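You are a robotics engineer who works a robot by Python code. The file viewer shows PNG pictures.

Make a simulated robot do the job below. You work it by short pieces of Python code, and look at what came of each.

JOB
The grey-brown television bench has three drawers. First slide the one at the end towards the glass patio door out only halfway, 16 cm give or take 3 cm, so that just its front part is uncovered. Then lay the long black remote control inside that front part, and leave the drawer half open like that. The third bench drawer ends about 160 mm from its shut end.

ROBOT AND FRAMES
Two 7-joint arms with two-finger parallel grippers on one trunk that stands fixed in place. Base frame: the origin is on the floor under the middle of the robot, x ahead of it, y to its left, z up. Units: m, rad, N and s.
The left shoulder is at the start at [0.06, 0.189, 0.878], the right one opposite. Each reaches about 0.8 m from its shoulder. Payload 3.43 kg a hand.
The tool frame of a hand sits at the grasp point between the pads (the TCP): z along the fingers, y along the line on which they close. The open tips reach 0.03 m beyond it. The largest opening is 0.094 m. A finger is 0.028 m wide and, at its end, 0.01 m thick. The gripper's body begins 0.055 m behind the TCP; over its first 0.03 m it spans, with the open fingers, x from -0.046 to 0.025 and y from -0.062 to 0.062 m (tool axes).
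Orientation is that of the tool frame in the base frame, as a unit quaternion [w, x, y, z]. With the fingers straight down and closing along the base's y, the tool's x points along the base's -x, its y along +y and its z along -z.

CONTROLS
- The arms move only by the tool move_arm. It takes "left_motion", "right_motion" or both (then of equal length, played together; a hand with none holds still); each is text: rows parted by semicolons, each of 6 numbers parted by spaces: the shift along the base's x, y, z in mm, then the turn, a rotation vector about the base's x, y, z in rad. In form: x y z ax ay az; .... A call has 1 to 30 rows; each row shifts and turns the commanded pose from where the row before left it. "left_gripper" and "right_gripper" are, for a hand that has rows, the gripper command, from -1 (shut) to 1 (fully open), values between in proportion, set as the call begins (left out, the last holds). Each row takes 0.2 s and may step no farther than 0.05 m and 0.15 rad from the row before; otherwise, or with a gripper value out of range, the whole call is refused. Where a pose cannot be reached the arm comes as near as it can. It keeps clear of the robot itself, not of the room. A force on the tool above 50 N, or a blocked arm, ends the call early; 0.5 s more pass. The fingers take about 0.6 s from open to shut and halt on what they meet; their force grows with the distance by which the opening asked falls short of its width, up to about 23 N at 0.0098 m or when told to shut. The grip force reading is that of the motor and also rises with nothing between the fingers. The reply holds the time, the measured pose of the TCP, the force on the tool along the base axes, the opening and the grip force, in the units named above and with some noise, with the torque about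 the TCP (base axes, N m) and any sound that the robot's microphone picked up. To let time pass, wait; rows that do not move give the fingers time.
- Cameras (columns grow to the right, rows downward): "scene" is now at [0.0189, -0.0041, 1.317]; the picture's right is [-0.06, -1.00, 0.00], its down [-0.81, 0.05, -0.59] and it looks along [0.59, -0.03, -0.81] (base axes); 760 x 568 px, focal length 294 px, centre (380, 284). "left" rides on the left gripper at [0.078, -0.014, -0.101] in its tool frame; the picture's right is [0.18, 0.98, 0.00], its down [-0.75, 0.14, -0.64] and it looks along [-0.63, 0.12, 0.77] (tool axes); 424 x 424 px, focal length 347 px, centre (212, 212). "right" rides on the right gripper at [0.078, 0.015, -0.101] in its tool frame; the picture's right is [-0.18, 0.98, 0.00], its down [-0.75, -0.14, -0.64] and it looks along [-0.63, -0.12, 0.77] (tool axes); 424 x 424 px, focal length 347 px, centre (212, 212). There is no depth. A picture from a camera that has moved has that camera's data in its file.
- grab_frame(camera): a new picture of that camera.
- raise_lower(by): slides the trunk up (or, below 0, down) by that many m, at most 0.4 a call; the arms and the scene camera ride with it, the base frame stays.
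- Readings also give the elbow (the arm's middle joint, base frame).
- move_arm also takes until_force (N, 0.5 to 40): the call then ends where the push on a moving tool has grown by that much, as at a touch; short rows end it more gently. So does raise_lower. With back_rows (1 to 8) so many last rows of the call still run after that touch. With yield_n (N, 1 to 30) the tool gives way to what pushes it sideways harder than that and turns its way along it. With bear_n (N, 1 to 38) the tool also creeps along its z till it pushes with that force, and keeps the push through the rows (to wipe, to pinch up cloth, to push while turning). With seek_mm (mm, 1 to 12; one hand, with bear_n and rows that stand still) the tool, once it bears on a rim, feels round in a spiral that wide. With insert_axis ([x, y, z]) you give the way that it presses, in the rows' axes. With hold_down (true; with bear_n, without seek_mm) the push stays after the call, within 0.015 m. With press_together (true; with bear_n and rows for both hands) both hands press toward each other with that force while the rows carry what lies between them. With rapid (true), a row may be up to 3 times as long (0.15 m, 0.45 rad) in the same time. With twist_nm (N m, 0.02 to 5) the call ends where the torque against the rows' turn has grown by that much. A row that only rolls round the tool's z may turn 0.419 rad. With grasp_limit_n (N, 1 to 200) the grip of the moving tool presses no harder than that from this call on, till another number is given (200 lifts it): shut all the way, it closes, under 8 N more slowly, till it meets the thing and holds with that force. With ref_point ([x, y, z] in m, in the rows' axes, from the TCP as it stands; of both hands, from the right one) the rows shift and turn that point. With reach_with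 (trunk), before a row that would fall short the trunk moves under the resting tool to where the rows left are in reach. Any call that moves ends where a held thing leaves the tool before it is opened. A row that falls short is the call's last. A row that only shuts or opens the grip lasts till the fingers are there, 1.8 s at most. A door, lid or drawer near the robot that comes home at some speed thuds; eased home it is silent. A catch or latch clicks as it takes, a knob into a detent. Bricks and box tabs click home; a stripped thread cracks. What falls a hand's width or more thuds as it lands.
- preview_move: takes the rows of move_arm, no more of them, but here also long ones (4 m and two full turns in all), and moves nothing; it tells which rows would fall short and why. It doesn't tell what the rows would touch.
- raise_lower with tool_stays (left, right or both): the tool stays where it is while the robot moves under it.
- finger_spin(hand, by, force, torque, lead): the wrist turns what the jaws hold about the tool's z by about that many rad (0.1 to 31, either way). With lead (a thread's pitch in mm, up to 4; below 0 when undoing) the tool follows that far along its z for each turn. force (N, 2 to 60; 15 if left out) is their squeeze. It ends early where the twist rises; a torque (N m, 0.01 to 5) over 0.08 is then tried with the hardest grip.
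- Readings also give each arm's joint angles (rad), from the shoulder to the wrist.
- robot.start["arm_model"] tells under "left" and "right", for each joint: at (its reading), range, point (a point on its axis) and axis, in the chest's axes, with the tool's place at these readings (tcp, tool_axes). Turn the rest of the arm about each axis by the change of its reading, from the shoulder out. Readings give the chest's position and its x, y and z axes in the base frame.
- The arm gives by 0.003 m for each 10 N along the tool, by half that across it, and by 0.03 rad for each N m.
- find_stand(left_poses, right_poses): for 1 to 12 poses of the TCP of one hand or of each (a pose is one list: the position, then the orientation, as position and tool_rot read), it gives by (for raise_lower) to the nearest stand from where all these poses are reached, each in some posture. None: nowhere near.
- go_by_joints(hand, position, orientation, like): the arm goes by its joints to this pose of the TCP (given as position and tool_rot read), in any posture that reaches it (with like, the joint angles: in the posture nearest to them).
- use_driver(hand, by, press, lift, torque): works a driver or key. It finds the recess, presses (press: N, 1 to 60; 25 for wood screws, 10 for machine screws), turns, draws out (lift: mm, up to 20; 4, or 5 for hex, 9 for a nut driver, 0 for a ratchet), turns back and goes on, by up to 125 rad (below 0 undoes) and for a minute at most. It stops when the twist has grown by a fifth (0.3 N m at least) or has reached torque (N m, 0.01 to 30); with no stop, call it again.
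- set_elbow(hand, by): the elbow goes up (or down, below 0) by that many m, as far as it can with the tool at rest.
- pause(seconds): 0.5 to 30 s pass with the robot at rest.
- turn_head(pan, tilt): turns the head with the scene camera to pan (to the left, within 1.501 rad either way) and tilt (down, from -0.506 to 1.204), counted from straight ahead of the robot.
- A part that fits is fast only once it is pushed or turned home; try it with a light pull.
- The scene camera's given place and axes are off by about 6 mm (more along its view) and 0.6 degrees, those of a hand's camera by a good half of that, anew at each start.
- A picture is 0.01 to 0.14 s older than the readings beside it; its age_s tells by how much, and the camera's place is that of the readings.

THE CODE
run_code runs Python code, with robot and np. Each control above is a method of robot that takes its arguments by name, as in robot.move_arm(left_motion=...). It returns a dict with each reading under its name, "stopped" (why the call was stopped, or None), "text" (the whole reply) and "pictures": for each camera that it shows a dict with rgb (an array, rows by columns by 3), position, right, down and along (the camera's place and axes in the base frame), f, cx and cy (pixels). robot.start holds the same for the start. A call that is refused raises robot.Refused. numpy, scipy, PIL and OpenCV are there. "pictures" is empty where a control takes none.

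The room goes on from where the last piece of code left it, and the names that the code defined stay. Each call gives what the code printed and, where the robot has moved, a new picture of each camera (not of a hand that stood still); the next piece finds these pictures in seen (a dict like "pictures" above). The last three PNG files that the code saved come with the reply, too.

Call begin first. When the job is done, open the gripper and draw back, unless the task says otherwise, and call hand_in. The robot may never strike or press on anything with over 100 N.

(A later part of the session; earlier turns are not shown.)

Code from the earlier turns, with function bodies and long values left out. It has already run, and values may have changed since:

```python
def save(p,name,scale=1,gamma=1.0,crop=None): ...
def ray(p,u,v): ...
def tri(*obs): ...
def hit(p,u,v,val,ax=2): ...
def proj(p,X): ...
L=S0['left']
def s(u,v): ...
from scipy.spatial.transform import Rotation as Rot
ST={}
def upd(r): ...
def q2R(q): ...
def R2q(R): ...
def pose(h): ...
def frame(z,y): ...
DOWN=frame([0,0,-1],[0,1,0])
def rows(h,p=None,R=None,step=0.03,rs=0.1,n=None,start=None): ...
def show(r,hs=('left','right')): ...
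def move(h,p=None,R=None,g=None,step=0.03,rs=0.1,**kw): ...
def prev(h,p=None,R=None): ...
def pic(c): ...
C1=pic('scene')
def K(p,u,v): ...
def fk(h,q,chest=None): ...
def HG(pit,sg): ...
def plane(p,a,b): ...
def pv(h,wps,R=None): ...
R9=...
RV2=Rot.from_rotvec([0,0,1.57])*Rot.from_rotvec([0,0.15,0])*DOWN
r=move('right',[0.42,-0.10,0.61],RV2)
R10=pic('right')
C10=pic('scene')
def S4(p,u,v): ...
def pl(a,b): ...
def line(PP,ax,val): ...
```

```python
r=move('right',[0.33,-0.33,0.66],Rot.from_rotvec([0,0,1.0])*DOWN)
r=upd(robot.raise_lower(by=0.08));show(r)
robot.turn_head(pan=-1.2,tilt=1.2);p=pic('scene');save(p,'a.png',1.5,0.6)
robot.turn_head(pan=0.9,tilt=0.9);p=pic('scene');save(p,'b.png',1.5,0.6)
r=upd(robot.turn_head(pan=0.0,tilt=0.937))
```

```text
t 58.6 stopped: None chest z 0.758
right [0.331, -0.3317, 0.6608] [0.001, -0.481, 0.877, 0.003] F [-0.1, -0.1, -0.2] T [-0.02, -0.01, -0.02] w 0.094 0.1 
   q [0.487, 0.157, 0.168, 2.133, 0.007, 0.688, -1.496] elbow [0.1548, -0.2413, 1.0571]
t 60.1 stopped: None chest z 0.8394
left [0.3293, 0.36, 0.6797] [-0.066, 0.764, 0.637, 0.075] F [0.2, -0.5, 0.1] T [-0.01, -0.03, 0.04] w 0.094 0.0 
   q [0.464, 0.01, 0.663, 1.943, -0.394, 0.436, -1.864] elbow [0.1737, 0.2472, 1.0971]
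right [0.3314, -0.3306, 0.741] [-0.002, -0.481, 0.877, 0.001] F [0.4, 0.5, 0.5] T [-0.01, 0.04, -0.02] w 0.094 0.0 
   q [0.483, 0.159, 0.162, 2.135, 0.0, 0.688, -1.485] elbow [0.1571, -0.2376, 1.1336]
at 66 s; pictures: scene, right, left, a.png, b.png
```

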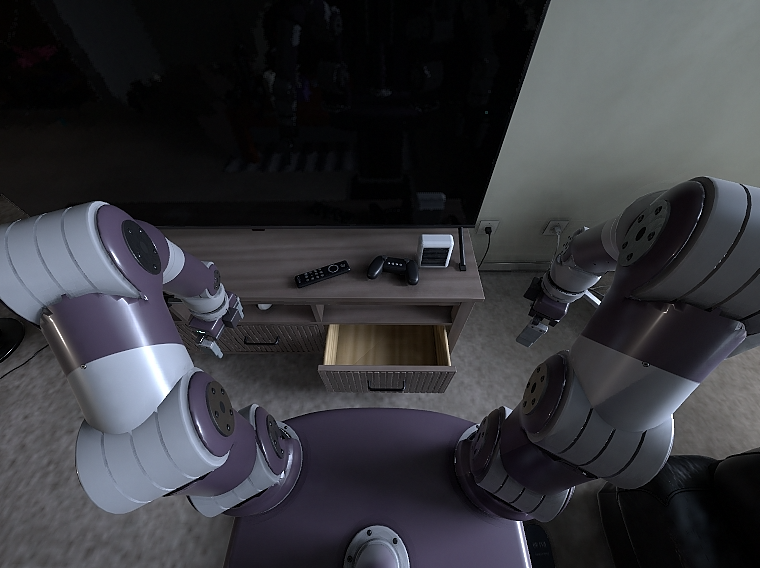

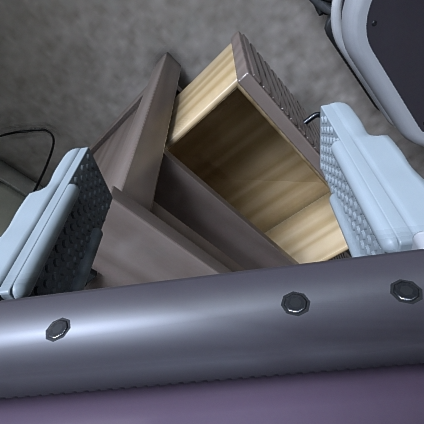

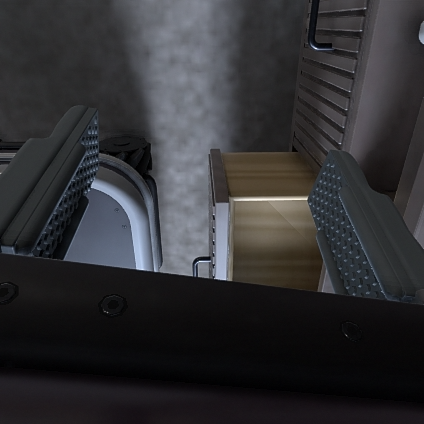

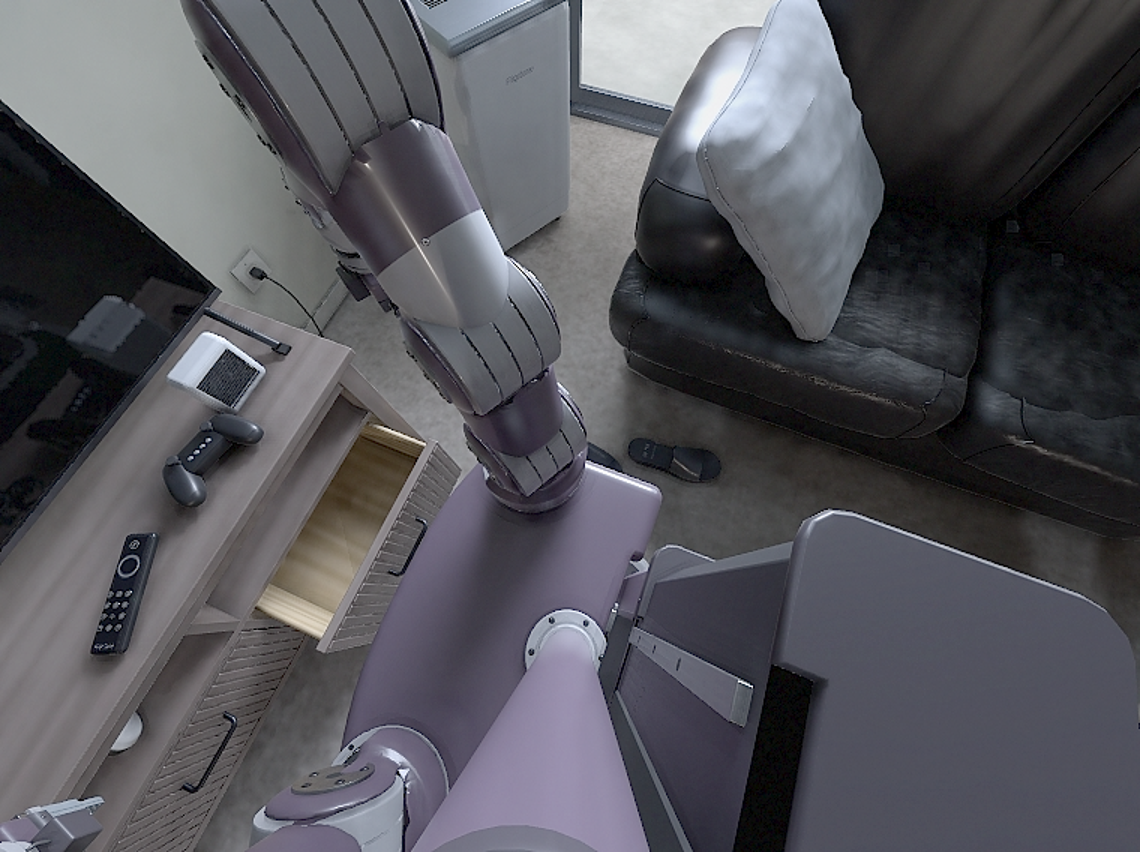

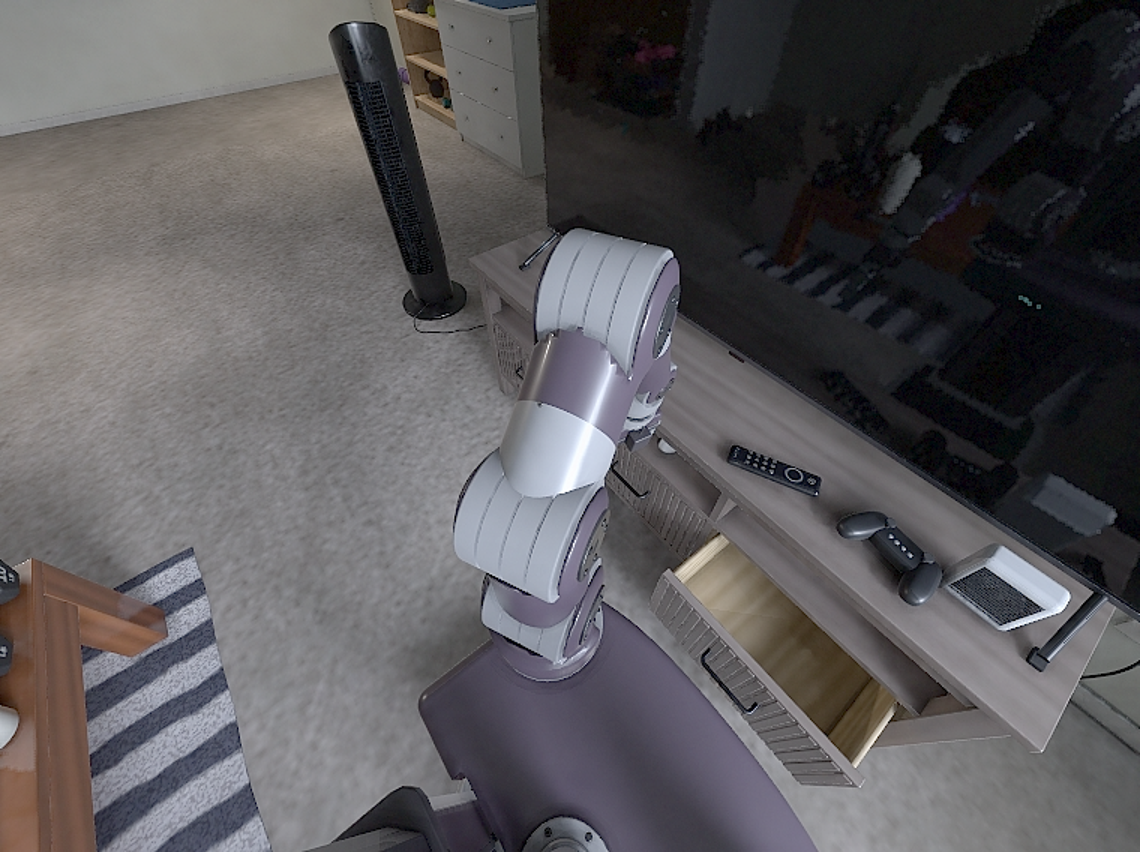

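```python
C11=pic('scene')
print('tv bottom',hit(C11,300,227,0.6),hit(C11,300,227,0.64))
YAW=np.radians(-67)
RP=Rot.from_rotvec([0,0,YAW])*DOWN
pv('left',[[0.45,0.25,0.70],[0.57,0.20,0.68],[0.58,0.178,0.585]],RP)
```

```text
tv bottom [0.7523 0.267  0.6   ] [0.7089 0.2513 0.64  ]
12 every row is in reach
at 66 s; pictures: scene
```

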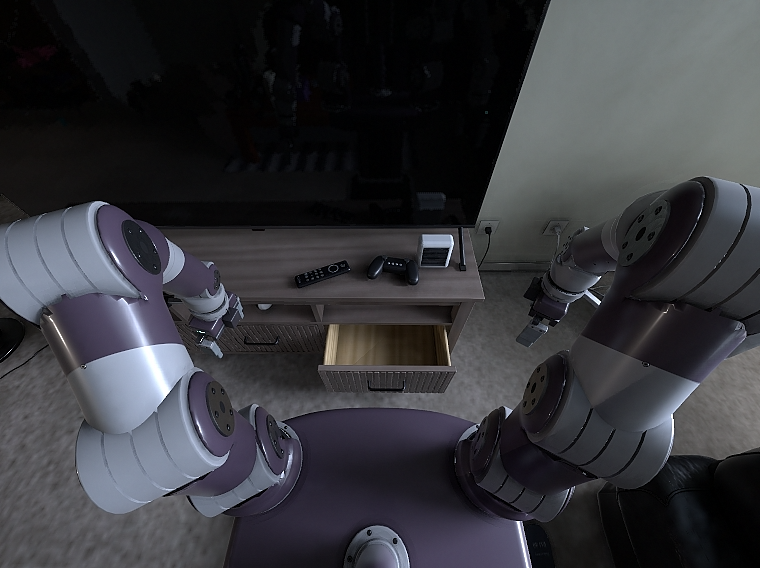

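```python
r=move('left',[0.53,0.24,0.70],RP)
L12=pic('left');save(L12,'a.png',2.2,0.7)
r=move('left',[0.572,0.205,0.645],RP,step=0.02)
L13=pic('left');save(L13,'b.png',2.2,0.7)
```

```text
t 68.1 stopped: None chest z 0.8394
left [0.5292, 0.2388, 0.7011] [-0.002, 0.549, 0.836, -0.001] F [0.5, 0.9, 0.1] T [-0.01, 0.01, 0.01] w 0.094 0.1 
   q [0.108, 0.56, 0.377, 1.271, 0.0, 0.935, -1.271] elbow [0.2911, 0.2125, 1.039]
t 69.4 stopped: None chest z 0.8385
left [0.5721, 0.2052, 0.6416] [0.0, 0.553, 0.833, 0.001] F [-0.5, 0.6, -0.6] T [0.0, 0.0, 0.01] w 0.094 0.1 
   q [0.033, 0.805, 0.335, 1.072, -0.002, 0.929, -1.204] elbow [0.3323, 0.1987, 0.9808]
at 69 s; pictures: scene, left, a.png, b.png
```

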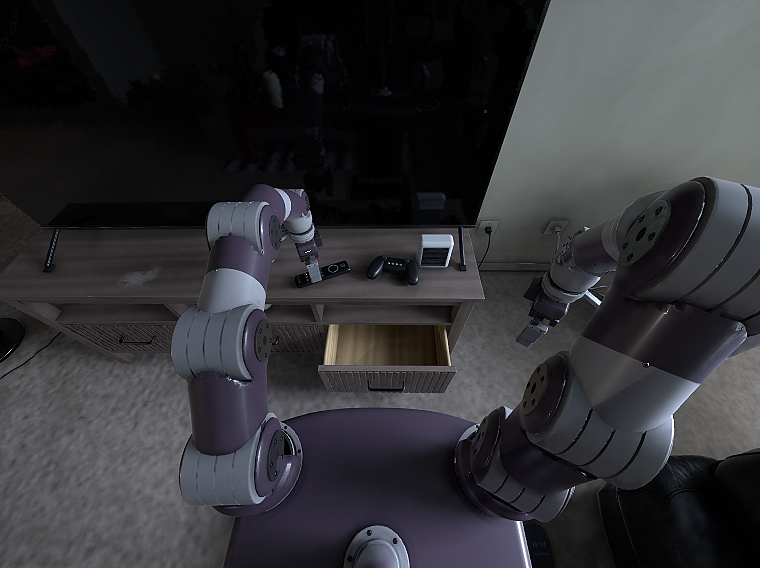

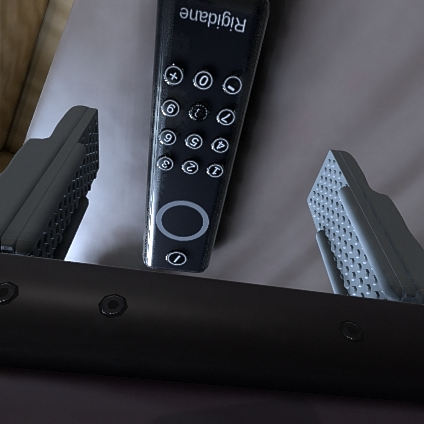

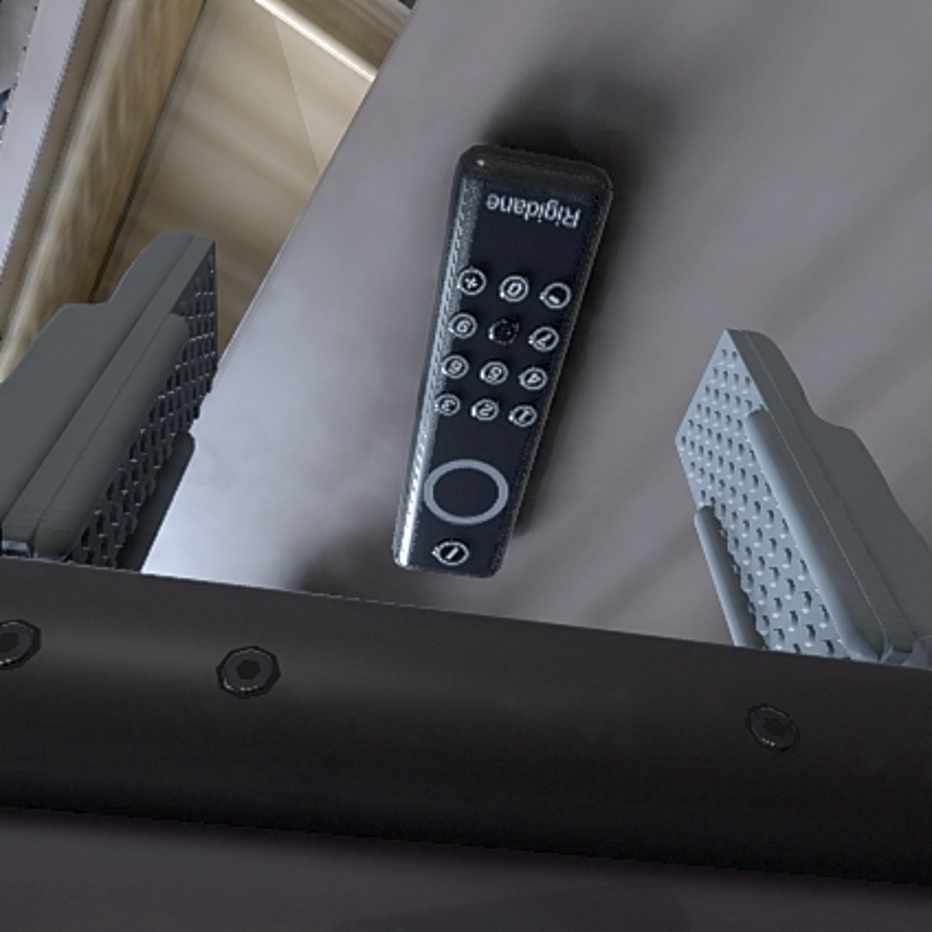

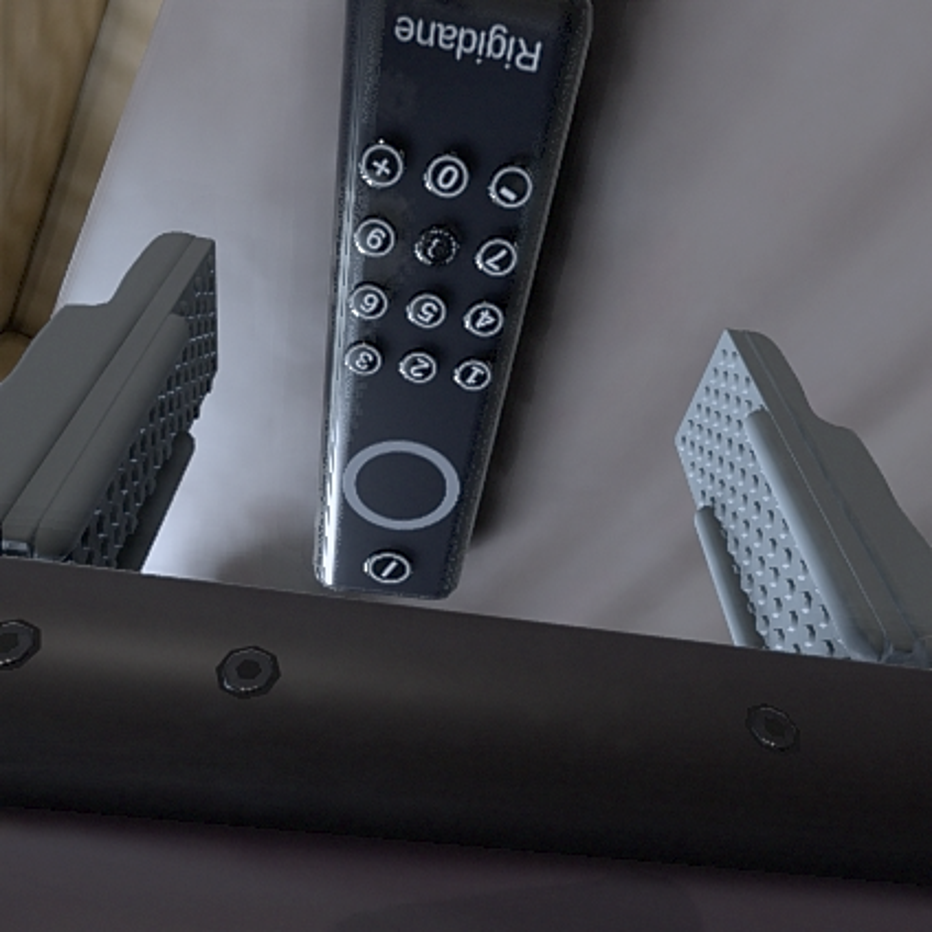

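```python
print('0',tri(K(L12,514,289),K(L13,446,175)),tri(K(L12,514,289),K(L13,446,175),K(L,373,370)))
print('power',tri(K(L12,451,553),K(L13,387,567)))
print('2',tri(K(L12,485,410),K(L13,418,368)),tri(K(L12,485,410),K(L13,418,368),K(L,277,389)))
print('ring',tri(K(L12,466,492),K(L13,401,485)))
for z in(0.565,0.575):
    c=np.array([hit(*K(L12,u,v),z) for u,v in((460,160),(614,178),(394,566),(497,577))]);print(z,c,c.mean(0))
    d=(c[2]+c[3]-c[0]-c[1])/2;print(np.linalg.norm(d),np.degrees(np.arctan2(d[1],d[0])),np.linalg.norm(c[0]-c[1]))
```

```text
0 (array([0.5556, 0.2259, 0.5909]), [0.0002, 0.0002]) (array([0.5563, 0.2249, 0.5888]), [0.0001, 0.0006, 0.0006])
power (array([0.6033, 0.1185, 0.5881]), [0.0003, 0.0003])
2 (array([0.5752, 0.1827, 0.5873]), [0.0001, 0.0001]) (array([0.5751, 0.1829, 0.588 ]), [0.0002, 0.0003, 0.0004])
ring (array([0.5908, 0.1478, 0.5868]), [0.0002, 0.0002])
0.565 [[0.5259 0.2408 0.565 ]
 [0.5676 0.2625 0.565 ]
 [0.5998 0.0764 0.565 ]
 [0.6423 0.0964 0.565 ]] [0.5839   0.169025 0.565   ]
0.18118513322014032 -65.79027811663552 0.04700829713997304
0.575 [[0.5242 0.2435 0.575 ]
 [0.5641 0.2644 0.575 ]
 [0.5949 0.0862 0.575 ]
 [0.6356 0.1053 0.575 ]] [0.5797  0.17485 0.575  ]
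0.17344293009517572 -65.79936696034595 0.04504242444629291
at 69 s; pictures: none, as the robot has not moved
```

```python
RP=Rot.from_rotvec([0,0,np.radians(-65.8)])*DOWN
r=move('left',[0.577,0.179,0.635],RP,g=0.5,step=0.015)
r=move('left',[0.577,0.179,0.594],RP,step=0.006,until_force=3)
L14=pic('left');save(L14,'b.png',2.2,0.7)
```

```text
t 70.3 stopped: None chest z 0.8385
left [0.578, 0.1794, 0.6374] [-0.001, 0.544, 0.839, 0.0] F [-0.5, 0.7, -0.4] T [0.0, 0.02, -0.01] w 0.0712 0.1 
   q [-0.017, 0.843, 0.321, 1.037, 0.002, 0.941, -1.133] elbow [0.3393, 0.1824, 0.9744]
t 72.7 stopped: stopped in row 8 (left hand): the force on the tool changed by as much as was asked; the commanded pose now lies on the row's line, as far along as the tool got chest z 0.8384
left [0.5773, 0.1782, 0.5993] [0.0, 0.544, 0.839, 0.0] F [0.5, -0.4, 1.2] T [0.01, -0.06, -0.02] w 0.0713 0.1 
   q [-0.017, 0.906, 0.344, 1.018, 0.003, 0.874, -1.134] elbow [0.3478, 0.1818, 0.9511]
at 73 s; pictures: scene, left, b.png
```

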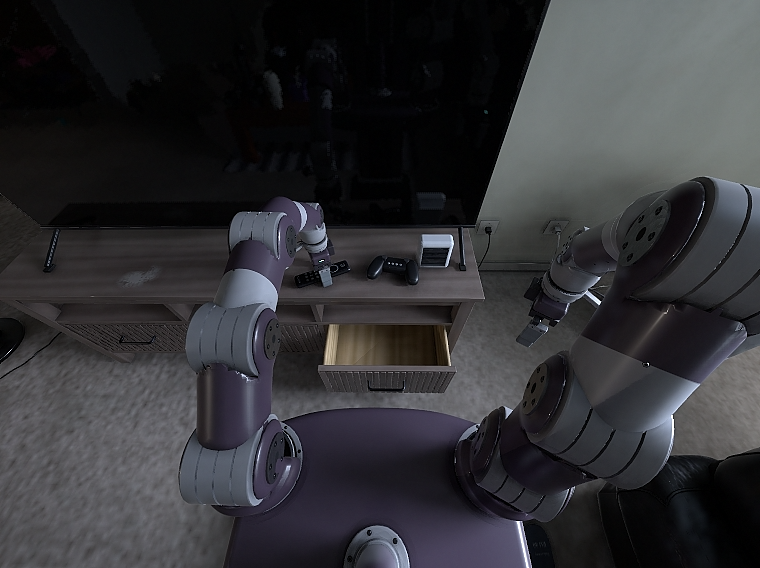

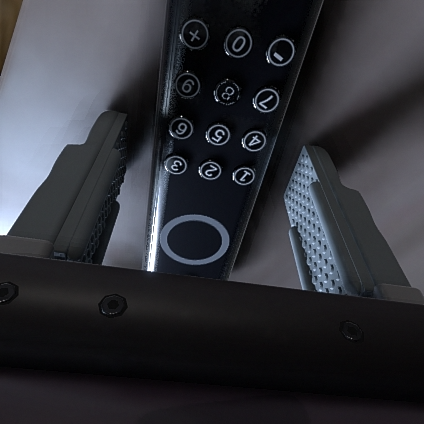

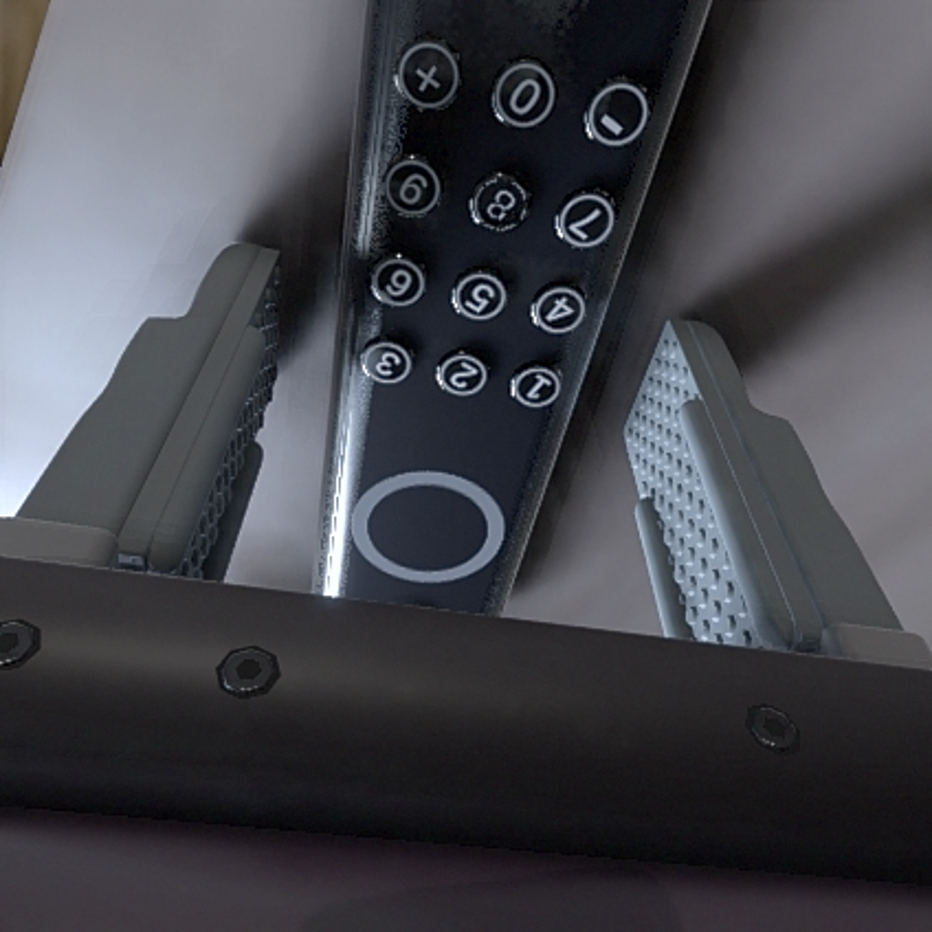

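```python
r=upd(robot.move_arm(left_motion='0 0 1.5 0 0 0'));show(r,('left',))
r=upd(robot.move_arm(left_motion='0 0 0 0 0 0;0 0 0 0 0 0;0 0 0 0 0 0',left_gripper=-1,grasp_limit_n=18));show(r,('left',))
ZG=pose('left')[0][2]
r=upd(robot.move_arm(left_motion=';'.join(['0 0 5 0 0 0']*2+['0 0 10 0 0 0']*3)));show(r,('left',))
L15=pic('left');save(L15,'b.png',2.2,0.7)
```

```text
t 73.2 stopped: None chest z 0.8385
left [0.5763, 0.1792, 0.6012] [0.0, 0.544, 0.839, 0.0] F [-0.1, 0.5, 0.6] T [0.0, -0.01, 0.01] w 0.0712 0.1 
   q [-0.016, 0.902, 0.346, 1.019, 0.003, 0.874, -1.136] elbow [0.3456, 0.1867, 0.9529]
t 74.8 stopped: None chest z 0.8385
left [0.5782, 0.1789, 0.6017] [0.0, 0.544, 0.839, 0.0] F [-0.1, -1.1, 0.1] T [-0.05, -0.02, 0.02] w 0.0455 18.3 
   q [-0.017, 0.902, 0.344, 1.018, 0.003, 0.874, -1.134] elbow [0.3456, 0.1867, 0.9529]
t 76.2 stopped: None chest z 0.8385
left [0.5769, 0.1792, 0.6417] [0.0, 0.544, 0.839, 0.0] F [-0.5, -0.2, -0.5] T [0.02, -0.02, 0.0] w 0.0456 17.9 
   q [-0.017, 0.826, 0.325, 1.051, 0.003, 0.939, -1.133] elbow [0.3348, 0.1827, 0.9775]
at 76 s; pictures: scene, left, b.png
```

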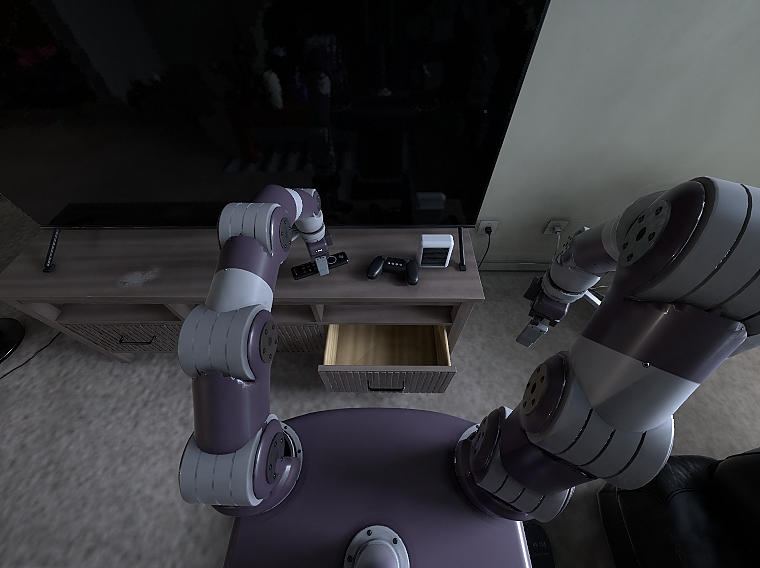

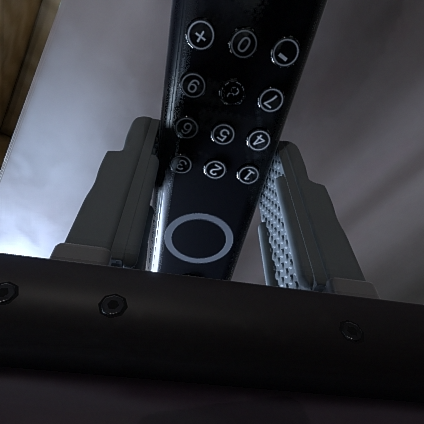

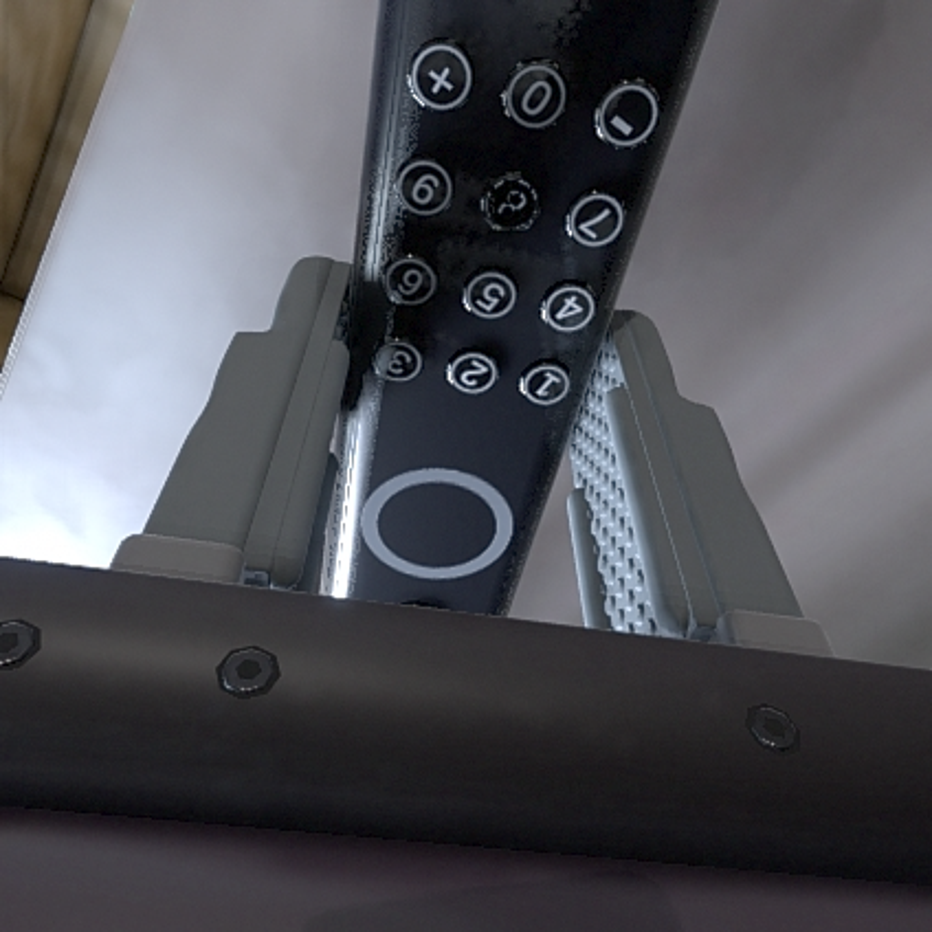

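```python
RD=Rot.from_rotvec([0,0,-np.pi/2])*DOWN
r=move('left',[0.42,0.14,0.645],RD,step=0.02)
r=move('left',[0.41,0.02,0.62],RD,step=0.02)
for y in(0.04,0.02,0.0):
    print(y,robot.find_stand(left_poses=[[0.443,y,0.185]+R2q(RD),[0.425,y,0.40]+R2q(RD)])['text'])
print(ST['trunk travel left (down, up)'])
L16=pic('left');save(L16,'b.png',2.2,0.7)
R16=pic('right');save(R16,'a.png',2.2,0.7)
```

```text
t 78.6 stopped: None chest z 0.8385
left [0.4215, 0.1398, 0.6449] [0.001, 0.707, 0.708, -0.003] F [0.4, -0.7, -1.2] T [0.03, 0.01, 0.01] w 0.0456 18.2 
   q [-0.131, 0.283, 0.618, 1.684, 0.01, 0.559, -1.445] elbow [0.2481, 0.1618, 1.0603]
t 81.2 stopped: None chest z 0.8385
left [0.4092, 0.0196, 0.6199] [0.002, 0.706, 0.708, 0.002] F [-0.4, -0.5, -0.7] T [-0.04, 0.02, -0.01] w 0.0456 18.2 
   q [-0.452, 0.405, 0.609, 1.58, -0.003, 0.543, -1.114] elbow [0.254, 0.0917, 1.0409]
0.04 by: -0.2
0.02 by: -0.3
0.0 by: -0.3
[-0.41, 0.58]
at 81 s; pictures: scene, left, b.png, a.png
```

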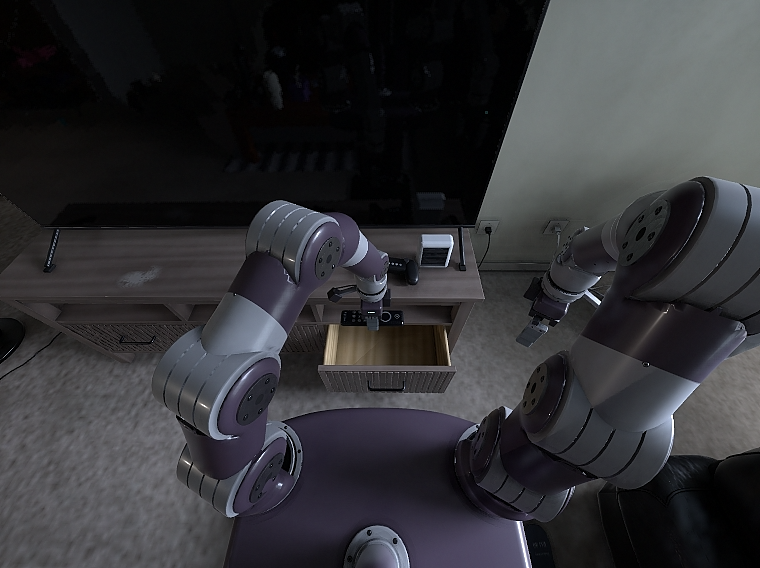

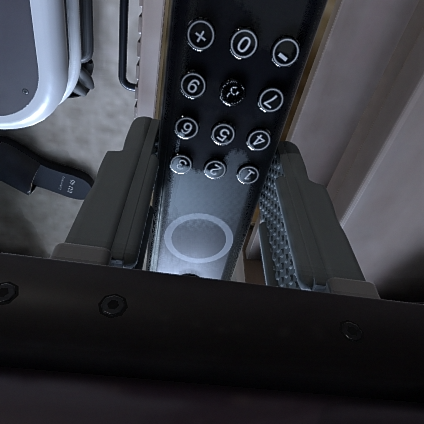

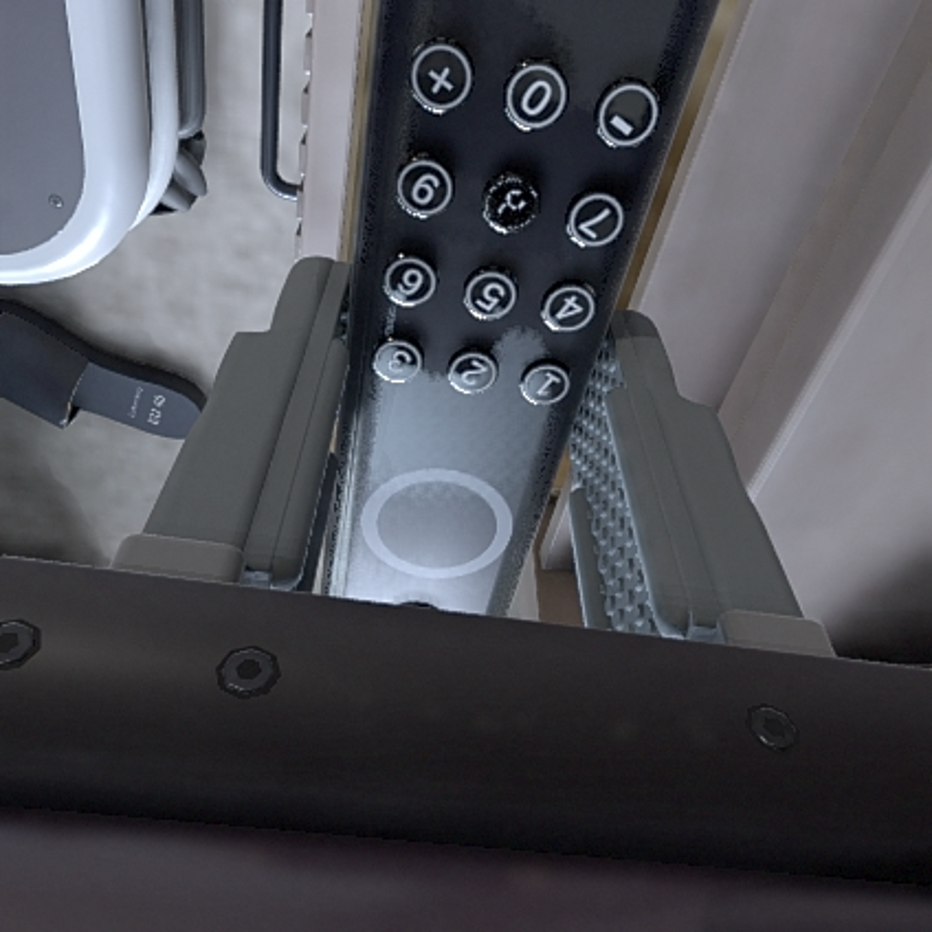

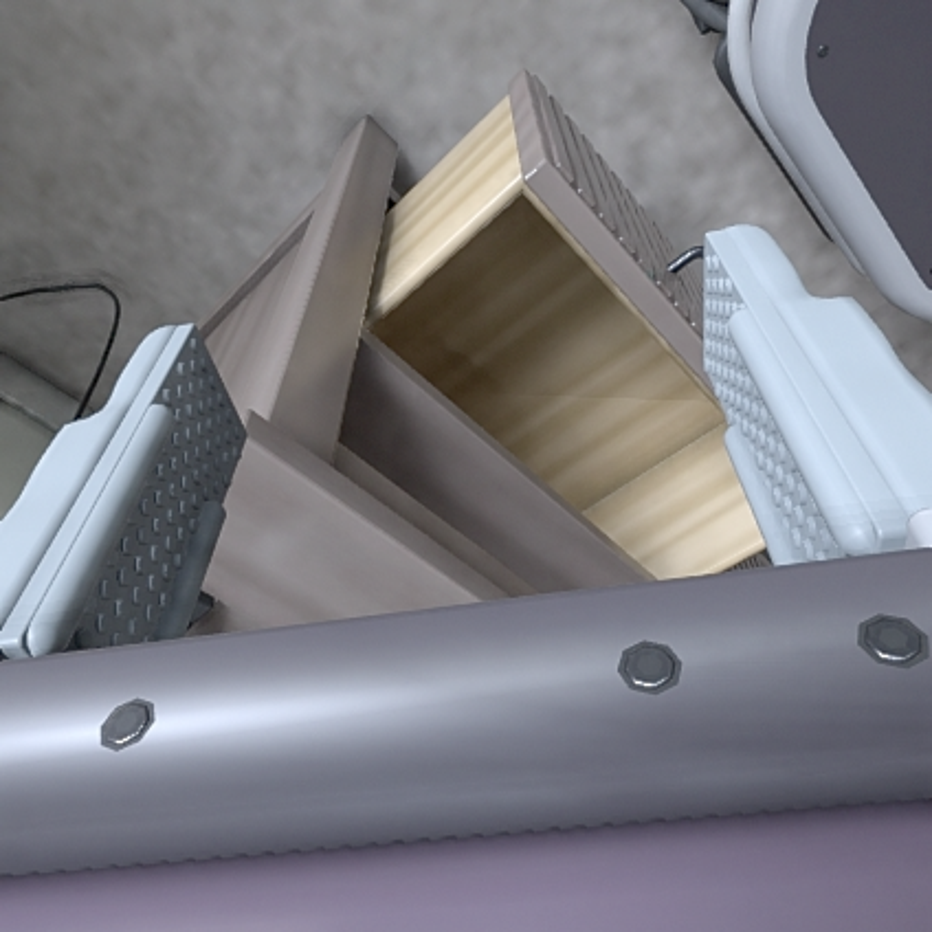

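```python
r=move('left',[0.405,0.02,0.62],RD)
r=upd(robot.raise_lower(by=-0.17,until_force=8));show(r)
RO=Rot.from_rotvec([0,0,1.45])*Rot.from_rotvec([0,-0.35,0])*DOWN
prev('right',[0.39,-0.30,0.58],RO)
r=move('right',[0.39,-0.30,0.58],RO)
R17=pic('right');save(R17,'a.png',2.2,0.7)
C17=pic('scene');save(C17,'s.png',4,0.7,(270,190,520,390))
```

```text
t 81.9 stopped: None chest z 0.8385
left [0.4051, 0.0198, 0.6198] [-0.002, 0.708, 0.706, -0.001] F [-0.2, -0.1, -1.8] T [-0.02, -0.03, 0.01] w 0.0456 17.6 
   q [-0.454, 0.398, 0.613, 1.59, 0.003, 0.546, -1.126] elbow [0.2521, 0.0956, 1.0388]
t 93.1 stopped: None chest z 0.6703
left [0.4056, 0.0205, 0.4504] [-0.002, 0.708, 0.706, -0.001] F [-0.3, -0.5, -1.6] T [0.01, -0.02, 0.01] w 0.0456 18.2 
   q [-0.452, 0.391, 0.634, 1.574, 0.002, 0.545, -1.126] elbow [0.2541, 0.0971, 0.8709]
right [0.3311, -0.3314, 0.5716] [-0.001, -0.481, 0.877, 0.002] F [-0.1, -0.3, -0.4] T [0.04, 0.02, -0.01] w 0.094 0.0 
   q [0.482, 0.136, 0.208, 2.112, 0.0, 0.689, -1.485] elbow [0.1557, -0.242, 0.9627]
every row is in reach
t 94.8 stopped: None chest z 0.6704
right [0.39, -0.3005, 0.5791] [0.13, -0.655, 0.735, 0.119] F [0.4, -0.5, -1.0] T [0.0, -0.01, 0.02] w 0.094 0.0 
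   q [0.513, 0.318, 0.18, 1.878, 0.401, 0.948, -2.234] elbow [0.1962, -0.2641, 0.9445]
at 95 s; pictures: scene, right, left, a.png, s.png
```

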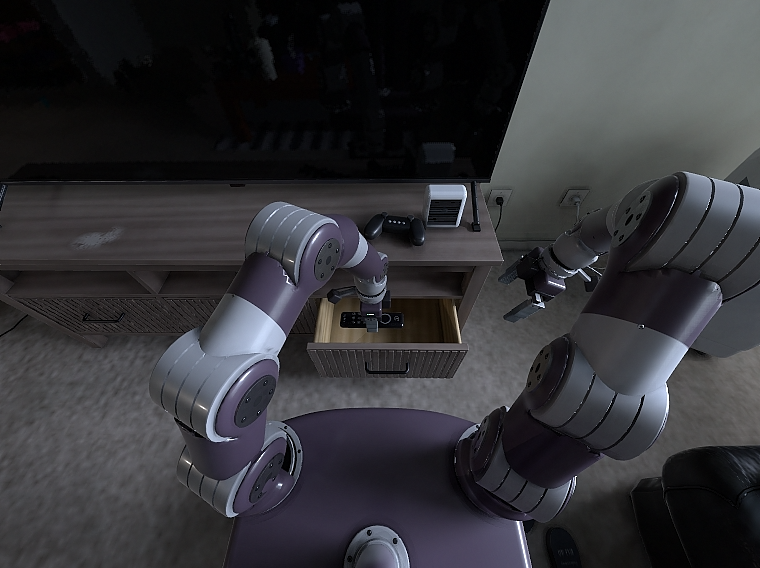

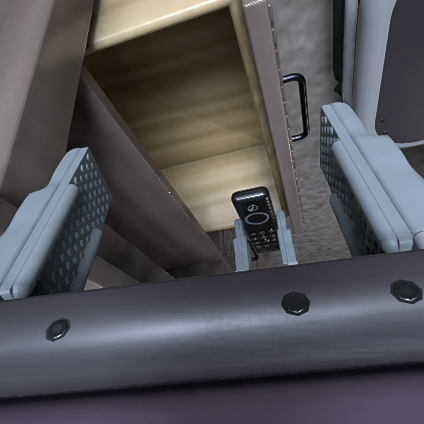

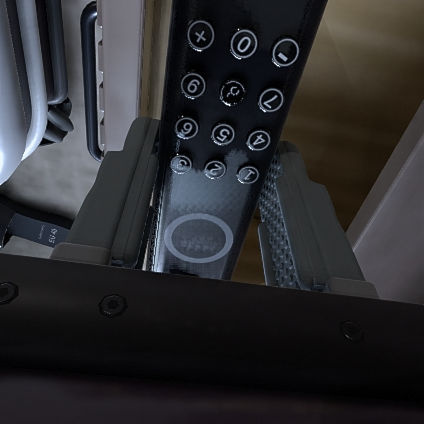

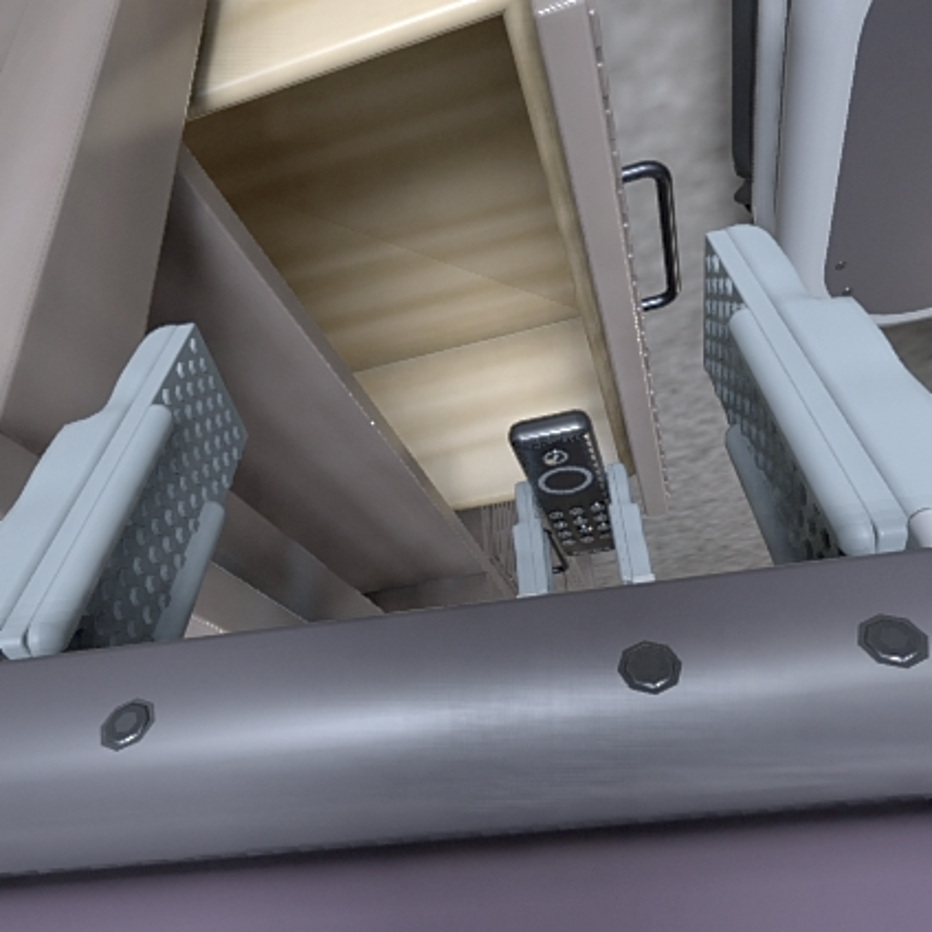

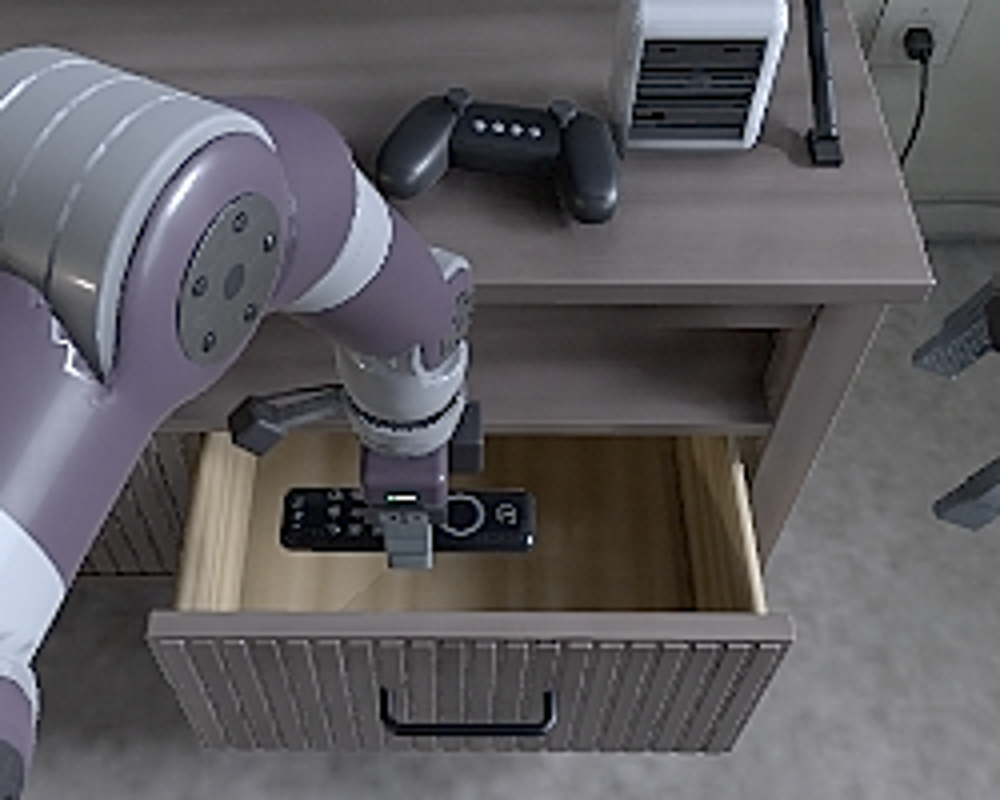

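```python
RO2=Rot.from_rotvec([0,0,1.45])*Rot.from_rotvec([0,-0.75,0])*DOWN
rr=prev('right',[0.385,-0.27,0.55],RO2)
if 'every row' in rr['text']:
    r=move('right',[0.385,-0.27,0.55],RO2)
    R18=pic('right');save(R18,'a.png',2.2,0.7)
```

```text
right hand would fall short: row 2, 3, 4 (row 2: joint 6 at its end (1 is at the shoulder); short by 0.008 m and 0.087 rad; another posture of the arm reaches the last pose; with reach_with the robot looks for a place from which the rows are in reach)
at 95 s; pictures: scene
```

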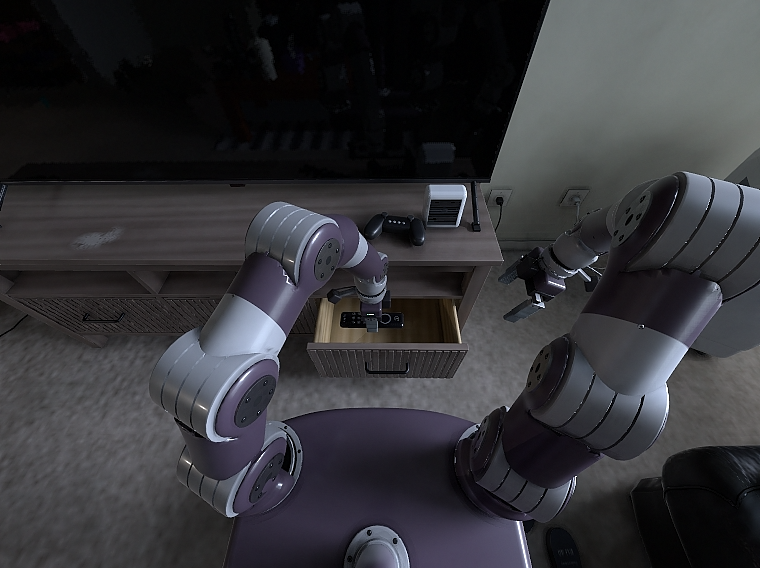

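```python
for tl in(-0.7,-0.6,-0.5,-0.4):
    RO2=Rot.from_rotvec([0,0,1.45])*Rot.from_rotvec([0,tl,0])*DOWN
    rr=prev('right',[0.385,-0.32,0.43],RO2)
    if 'every row' in rr['text']:
        r=move('right',[0.385,-0.32,0.43],RO2);print(tl)
        R18=pic('right');save(R18,'a.png',2.2,0.7)
        break
```

```text
every row is in reach
t 97.1 stopped: None chest z 0.6704
right [0.3852, -0.3189, 0.4317] [0.259, -0.621, 0.705, 0.224] F [1.1, -0.4, -0.5] T [0.0, 0.02, -0.02] w 0.094 0.1 
   q [0.703, 0.75, 0.356, 1.642, 0.724, 0.955, -2.747] elbow [0.2607, -0.362, 0.8257]
-0.7
at 97 s; pictures: scene, right, a.png
```

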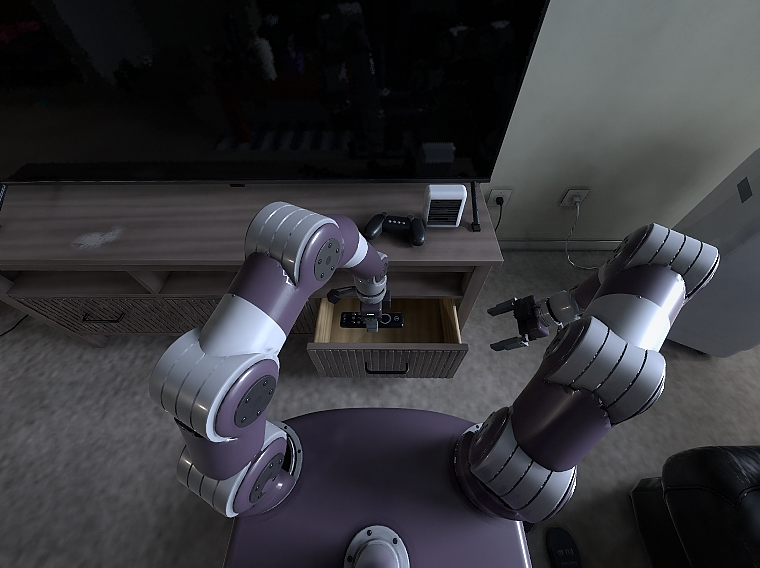

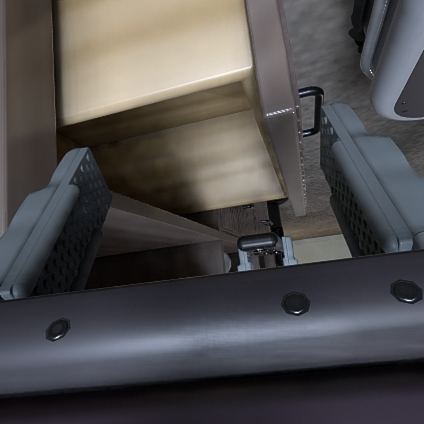

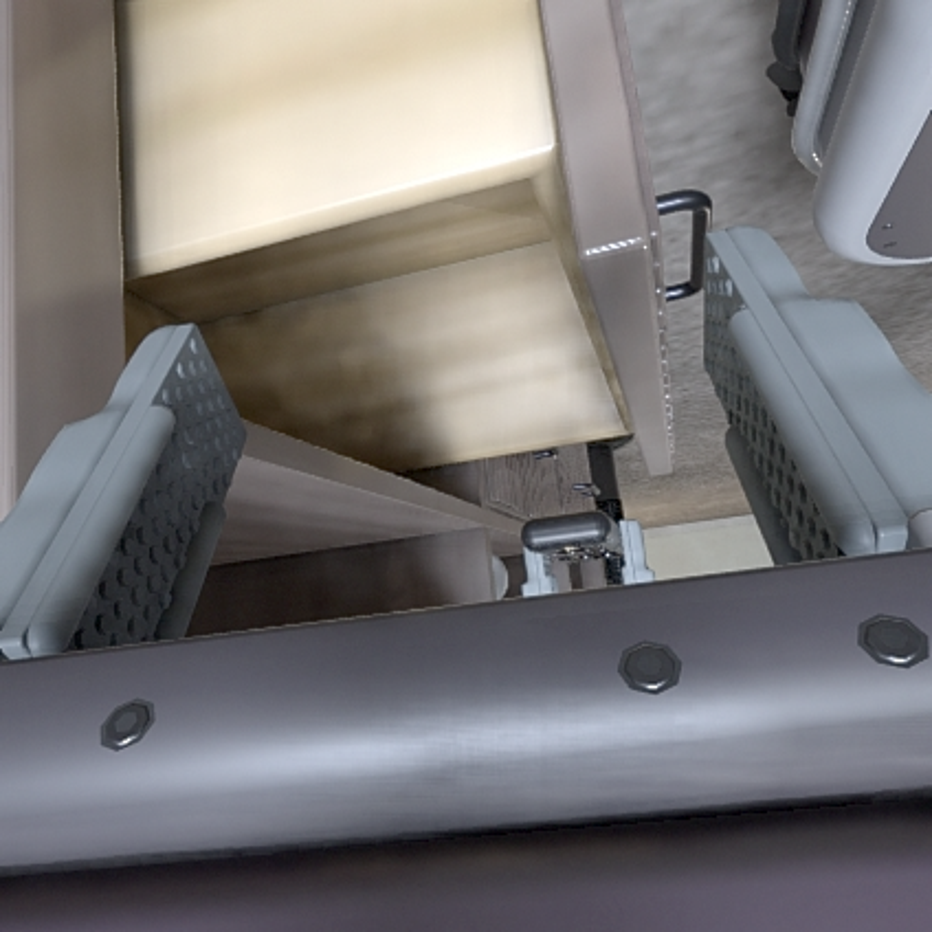

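```python
Rq=q2R([-0.098,-0.001,0.995,0.0]);pq=np.array([0.3396,-0.0986,0.6791])
def wid(off,dpx):
    X=pq+Rq.apply(off);z=(X-np.array(C1['position']))@np.array(C1['along']);return round(dpx/5*z/C1['f'],4),(proj(C1,X)-[270,240])*5
print('body',wid([0.02,0,-0.07],888-668),'fingers',wid([0,0,-0.04],908-632),'wrist',wid([0,0,-0.17],882-706))
print('far floor corner',tri(K(R17,581,315),K(R10,588,458)))
print('near inner top corner',tri(K(R17,505,14),K(R18,531,179),K(R16,524,194)))
print('panel top inner near corner',tri(K(R17,538,12),K(R18,582,254),K(R16,524,178)))
PS=[pl(K(R17,186,146),K(R17,500,590)),pl(K(R10,225,20),K(R10,398,600)),pl(K(R16,368,332),K(R16,655,578)),pl(K(R18,245,420),K(R18,520,520))]
print('shelf edge',line(PS,1,0.0))
print('top edge',hit(*K(L12,420,0),0.569),hit(*K(L12,220,355),0.569),hit(*K(L13,152,0),0.569),hit(*K(L13,58,300),0.569))
pv('left',[[0.425,0.02,0.42],[0.43,0.02,0.34],[0.443,0.02,0.31],[0.443,0.02,0.185]],RD)
```

```text
body (np.float64(0.0962), array([776., 402.])) fingers (np.float64(0.1273), array([764. , 411.5])) wrist (np.float64(0.0706), array([796., 201.]))
far floor corner (array([0.3841, 0.1796, 0.1581]), [0.0027, 0.0027])
near inner top corner (array([ 0.3784, -0.2245,  0.3325]), [0.0003, 0.001, 0.001])
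panel top inner near corner (array([ 0.3652, -0.243 ,  0.3688]), [0.0011, 0.0013, 0.0015])
shelf edge [0.5132 0.     0.3727]
top edge [0.4941 0.2699 0.569 ] [0.4924 0.1393 0.569 ] [0.4931 0.2165 0.569 ] [0.4947 0.14   0.569 ]
9 every row is in reach
at 97 s; pictures: scene
```

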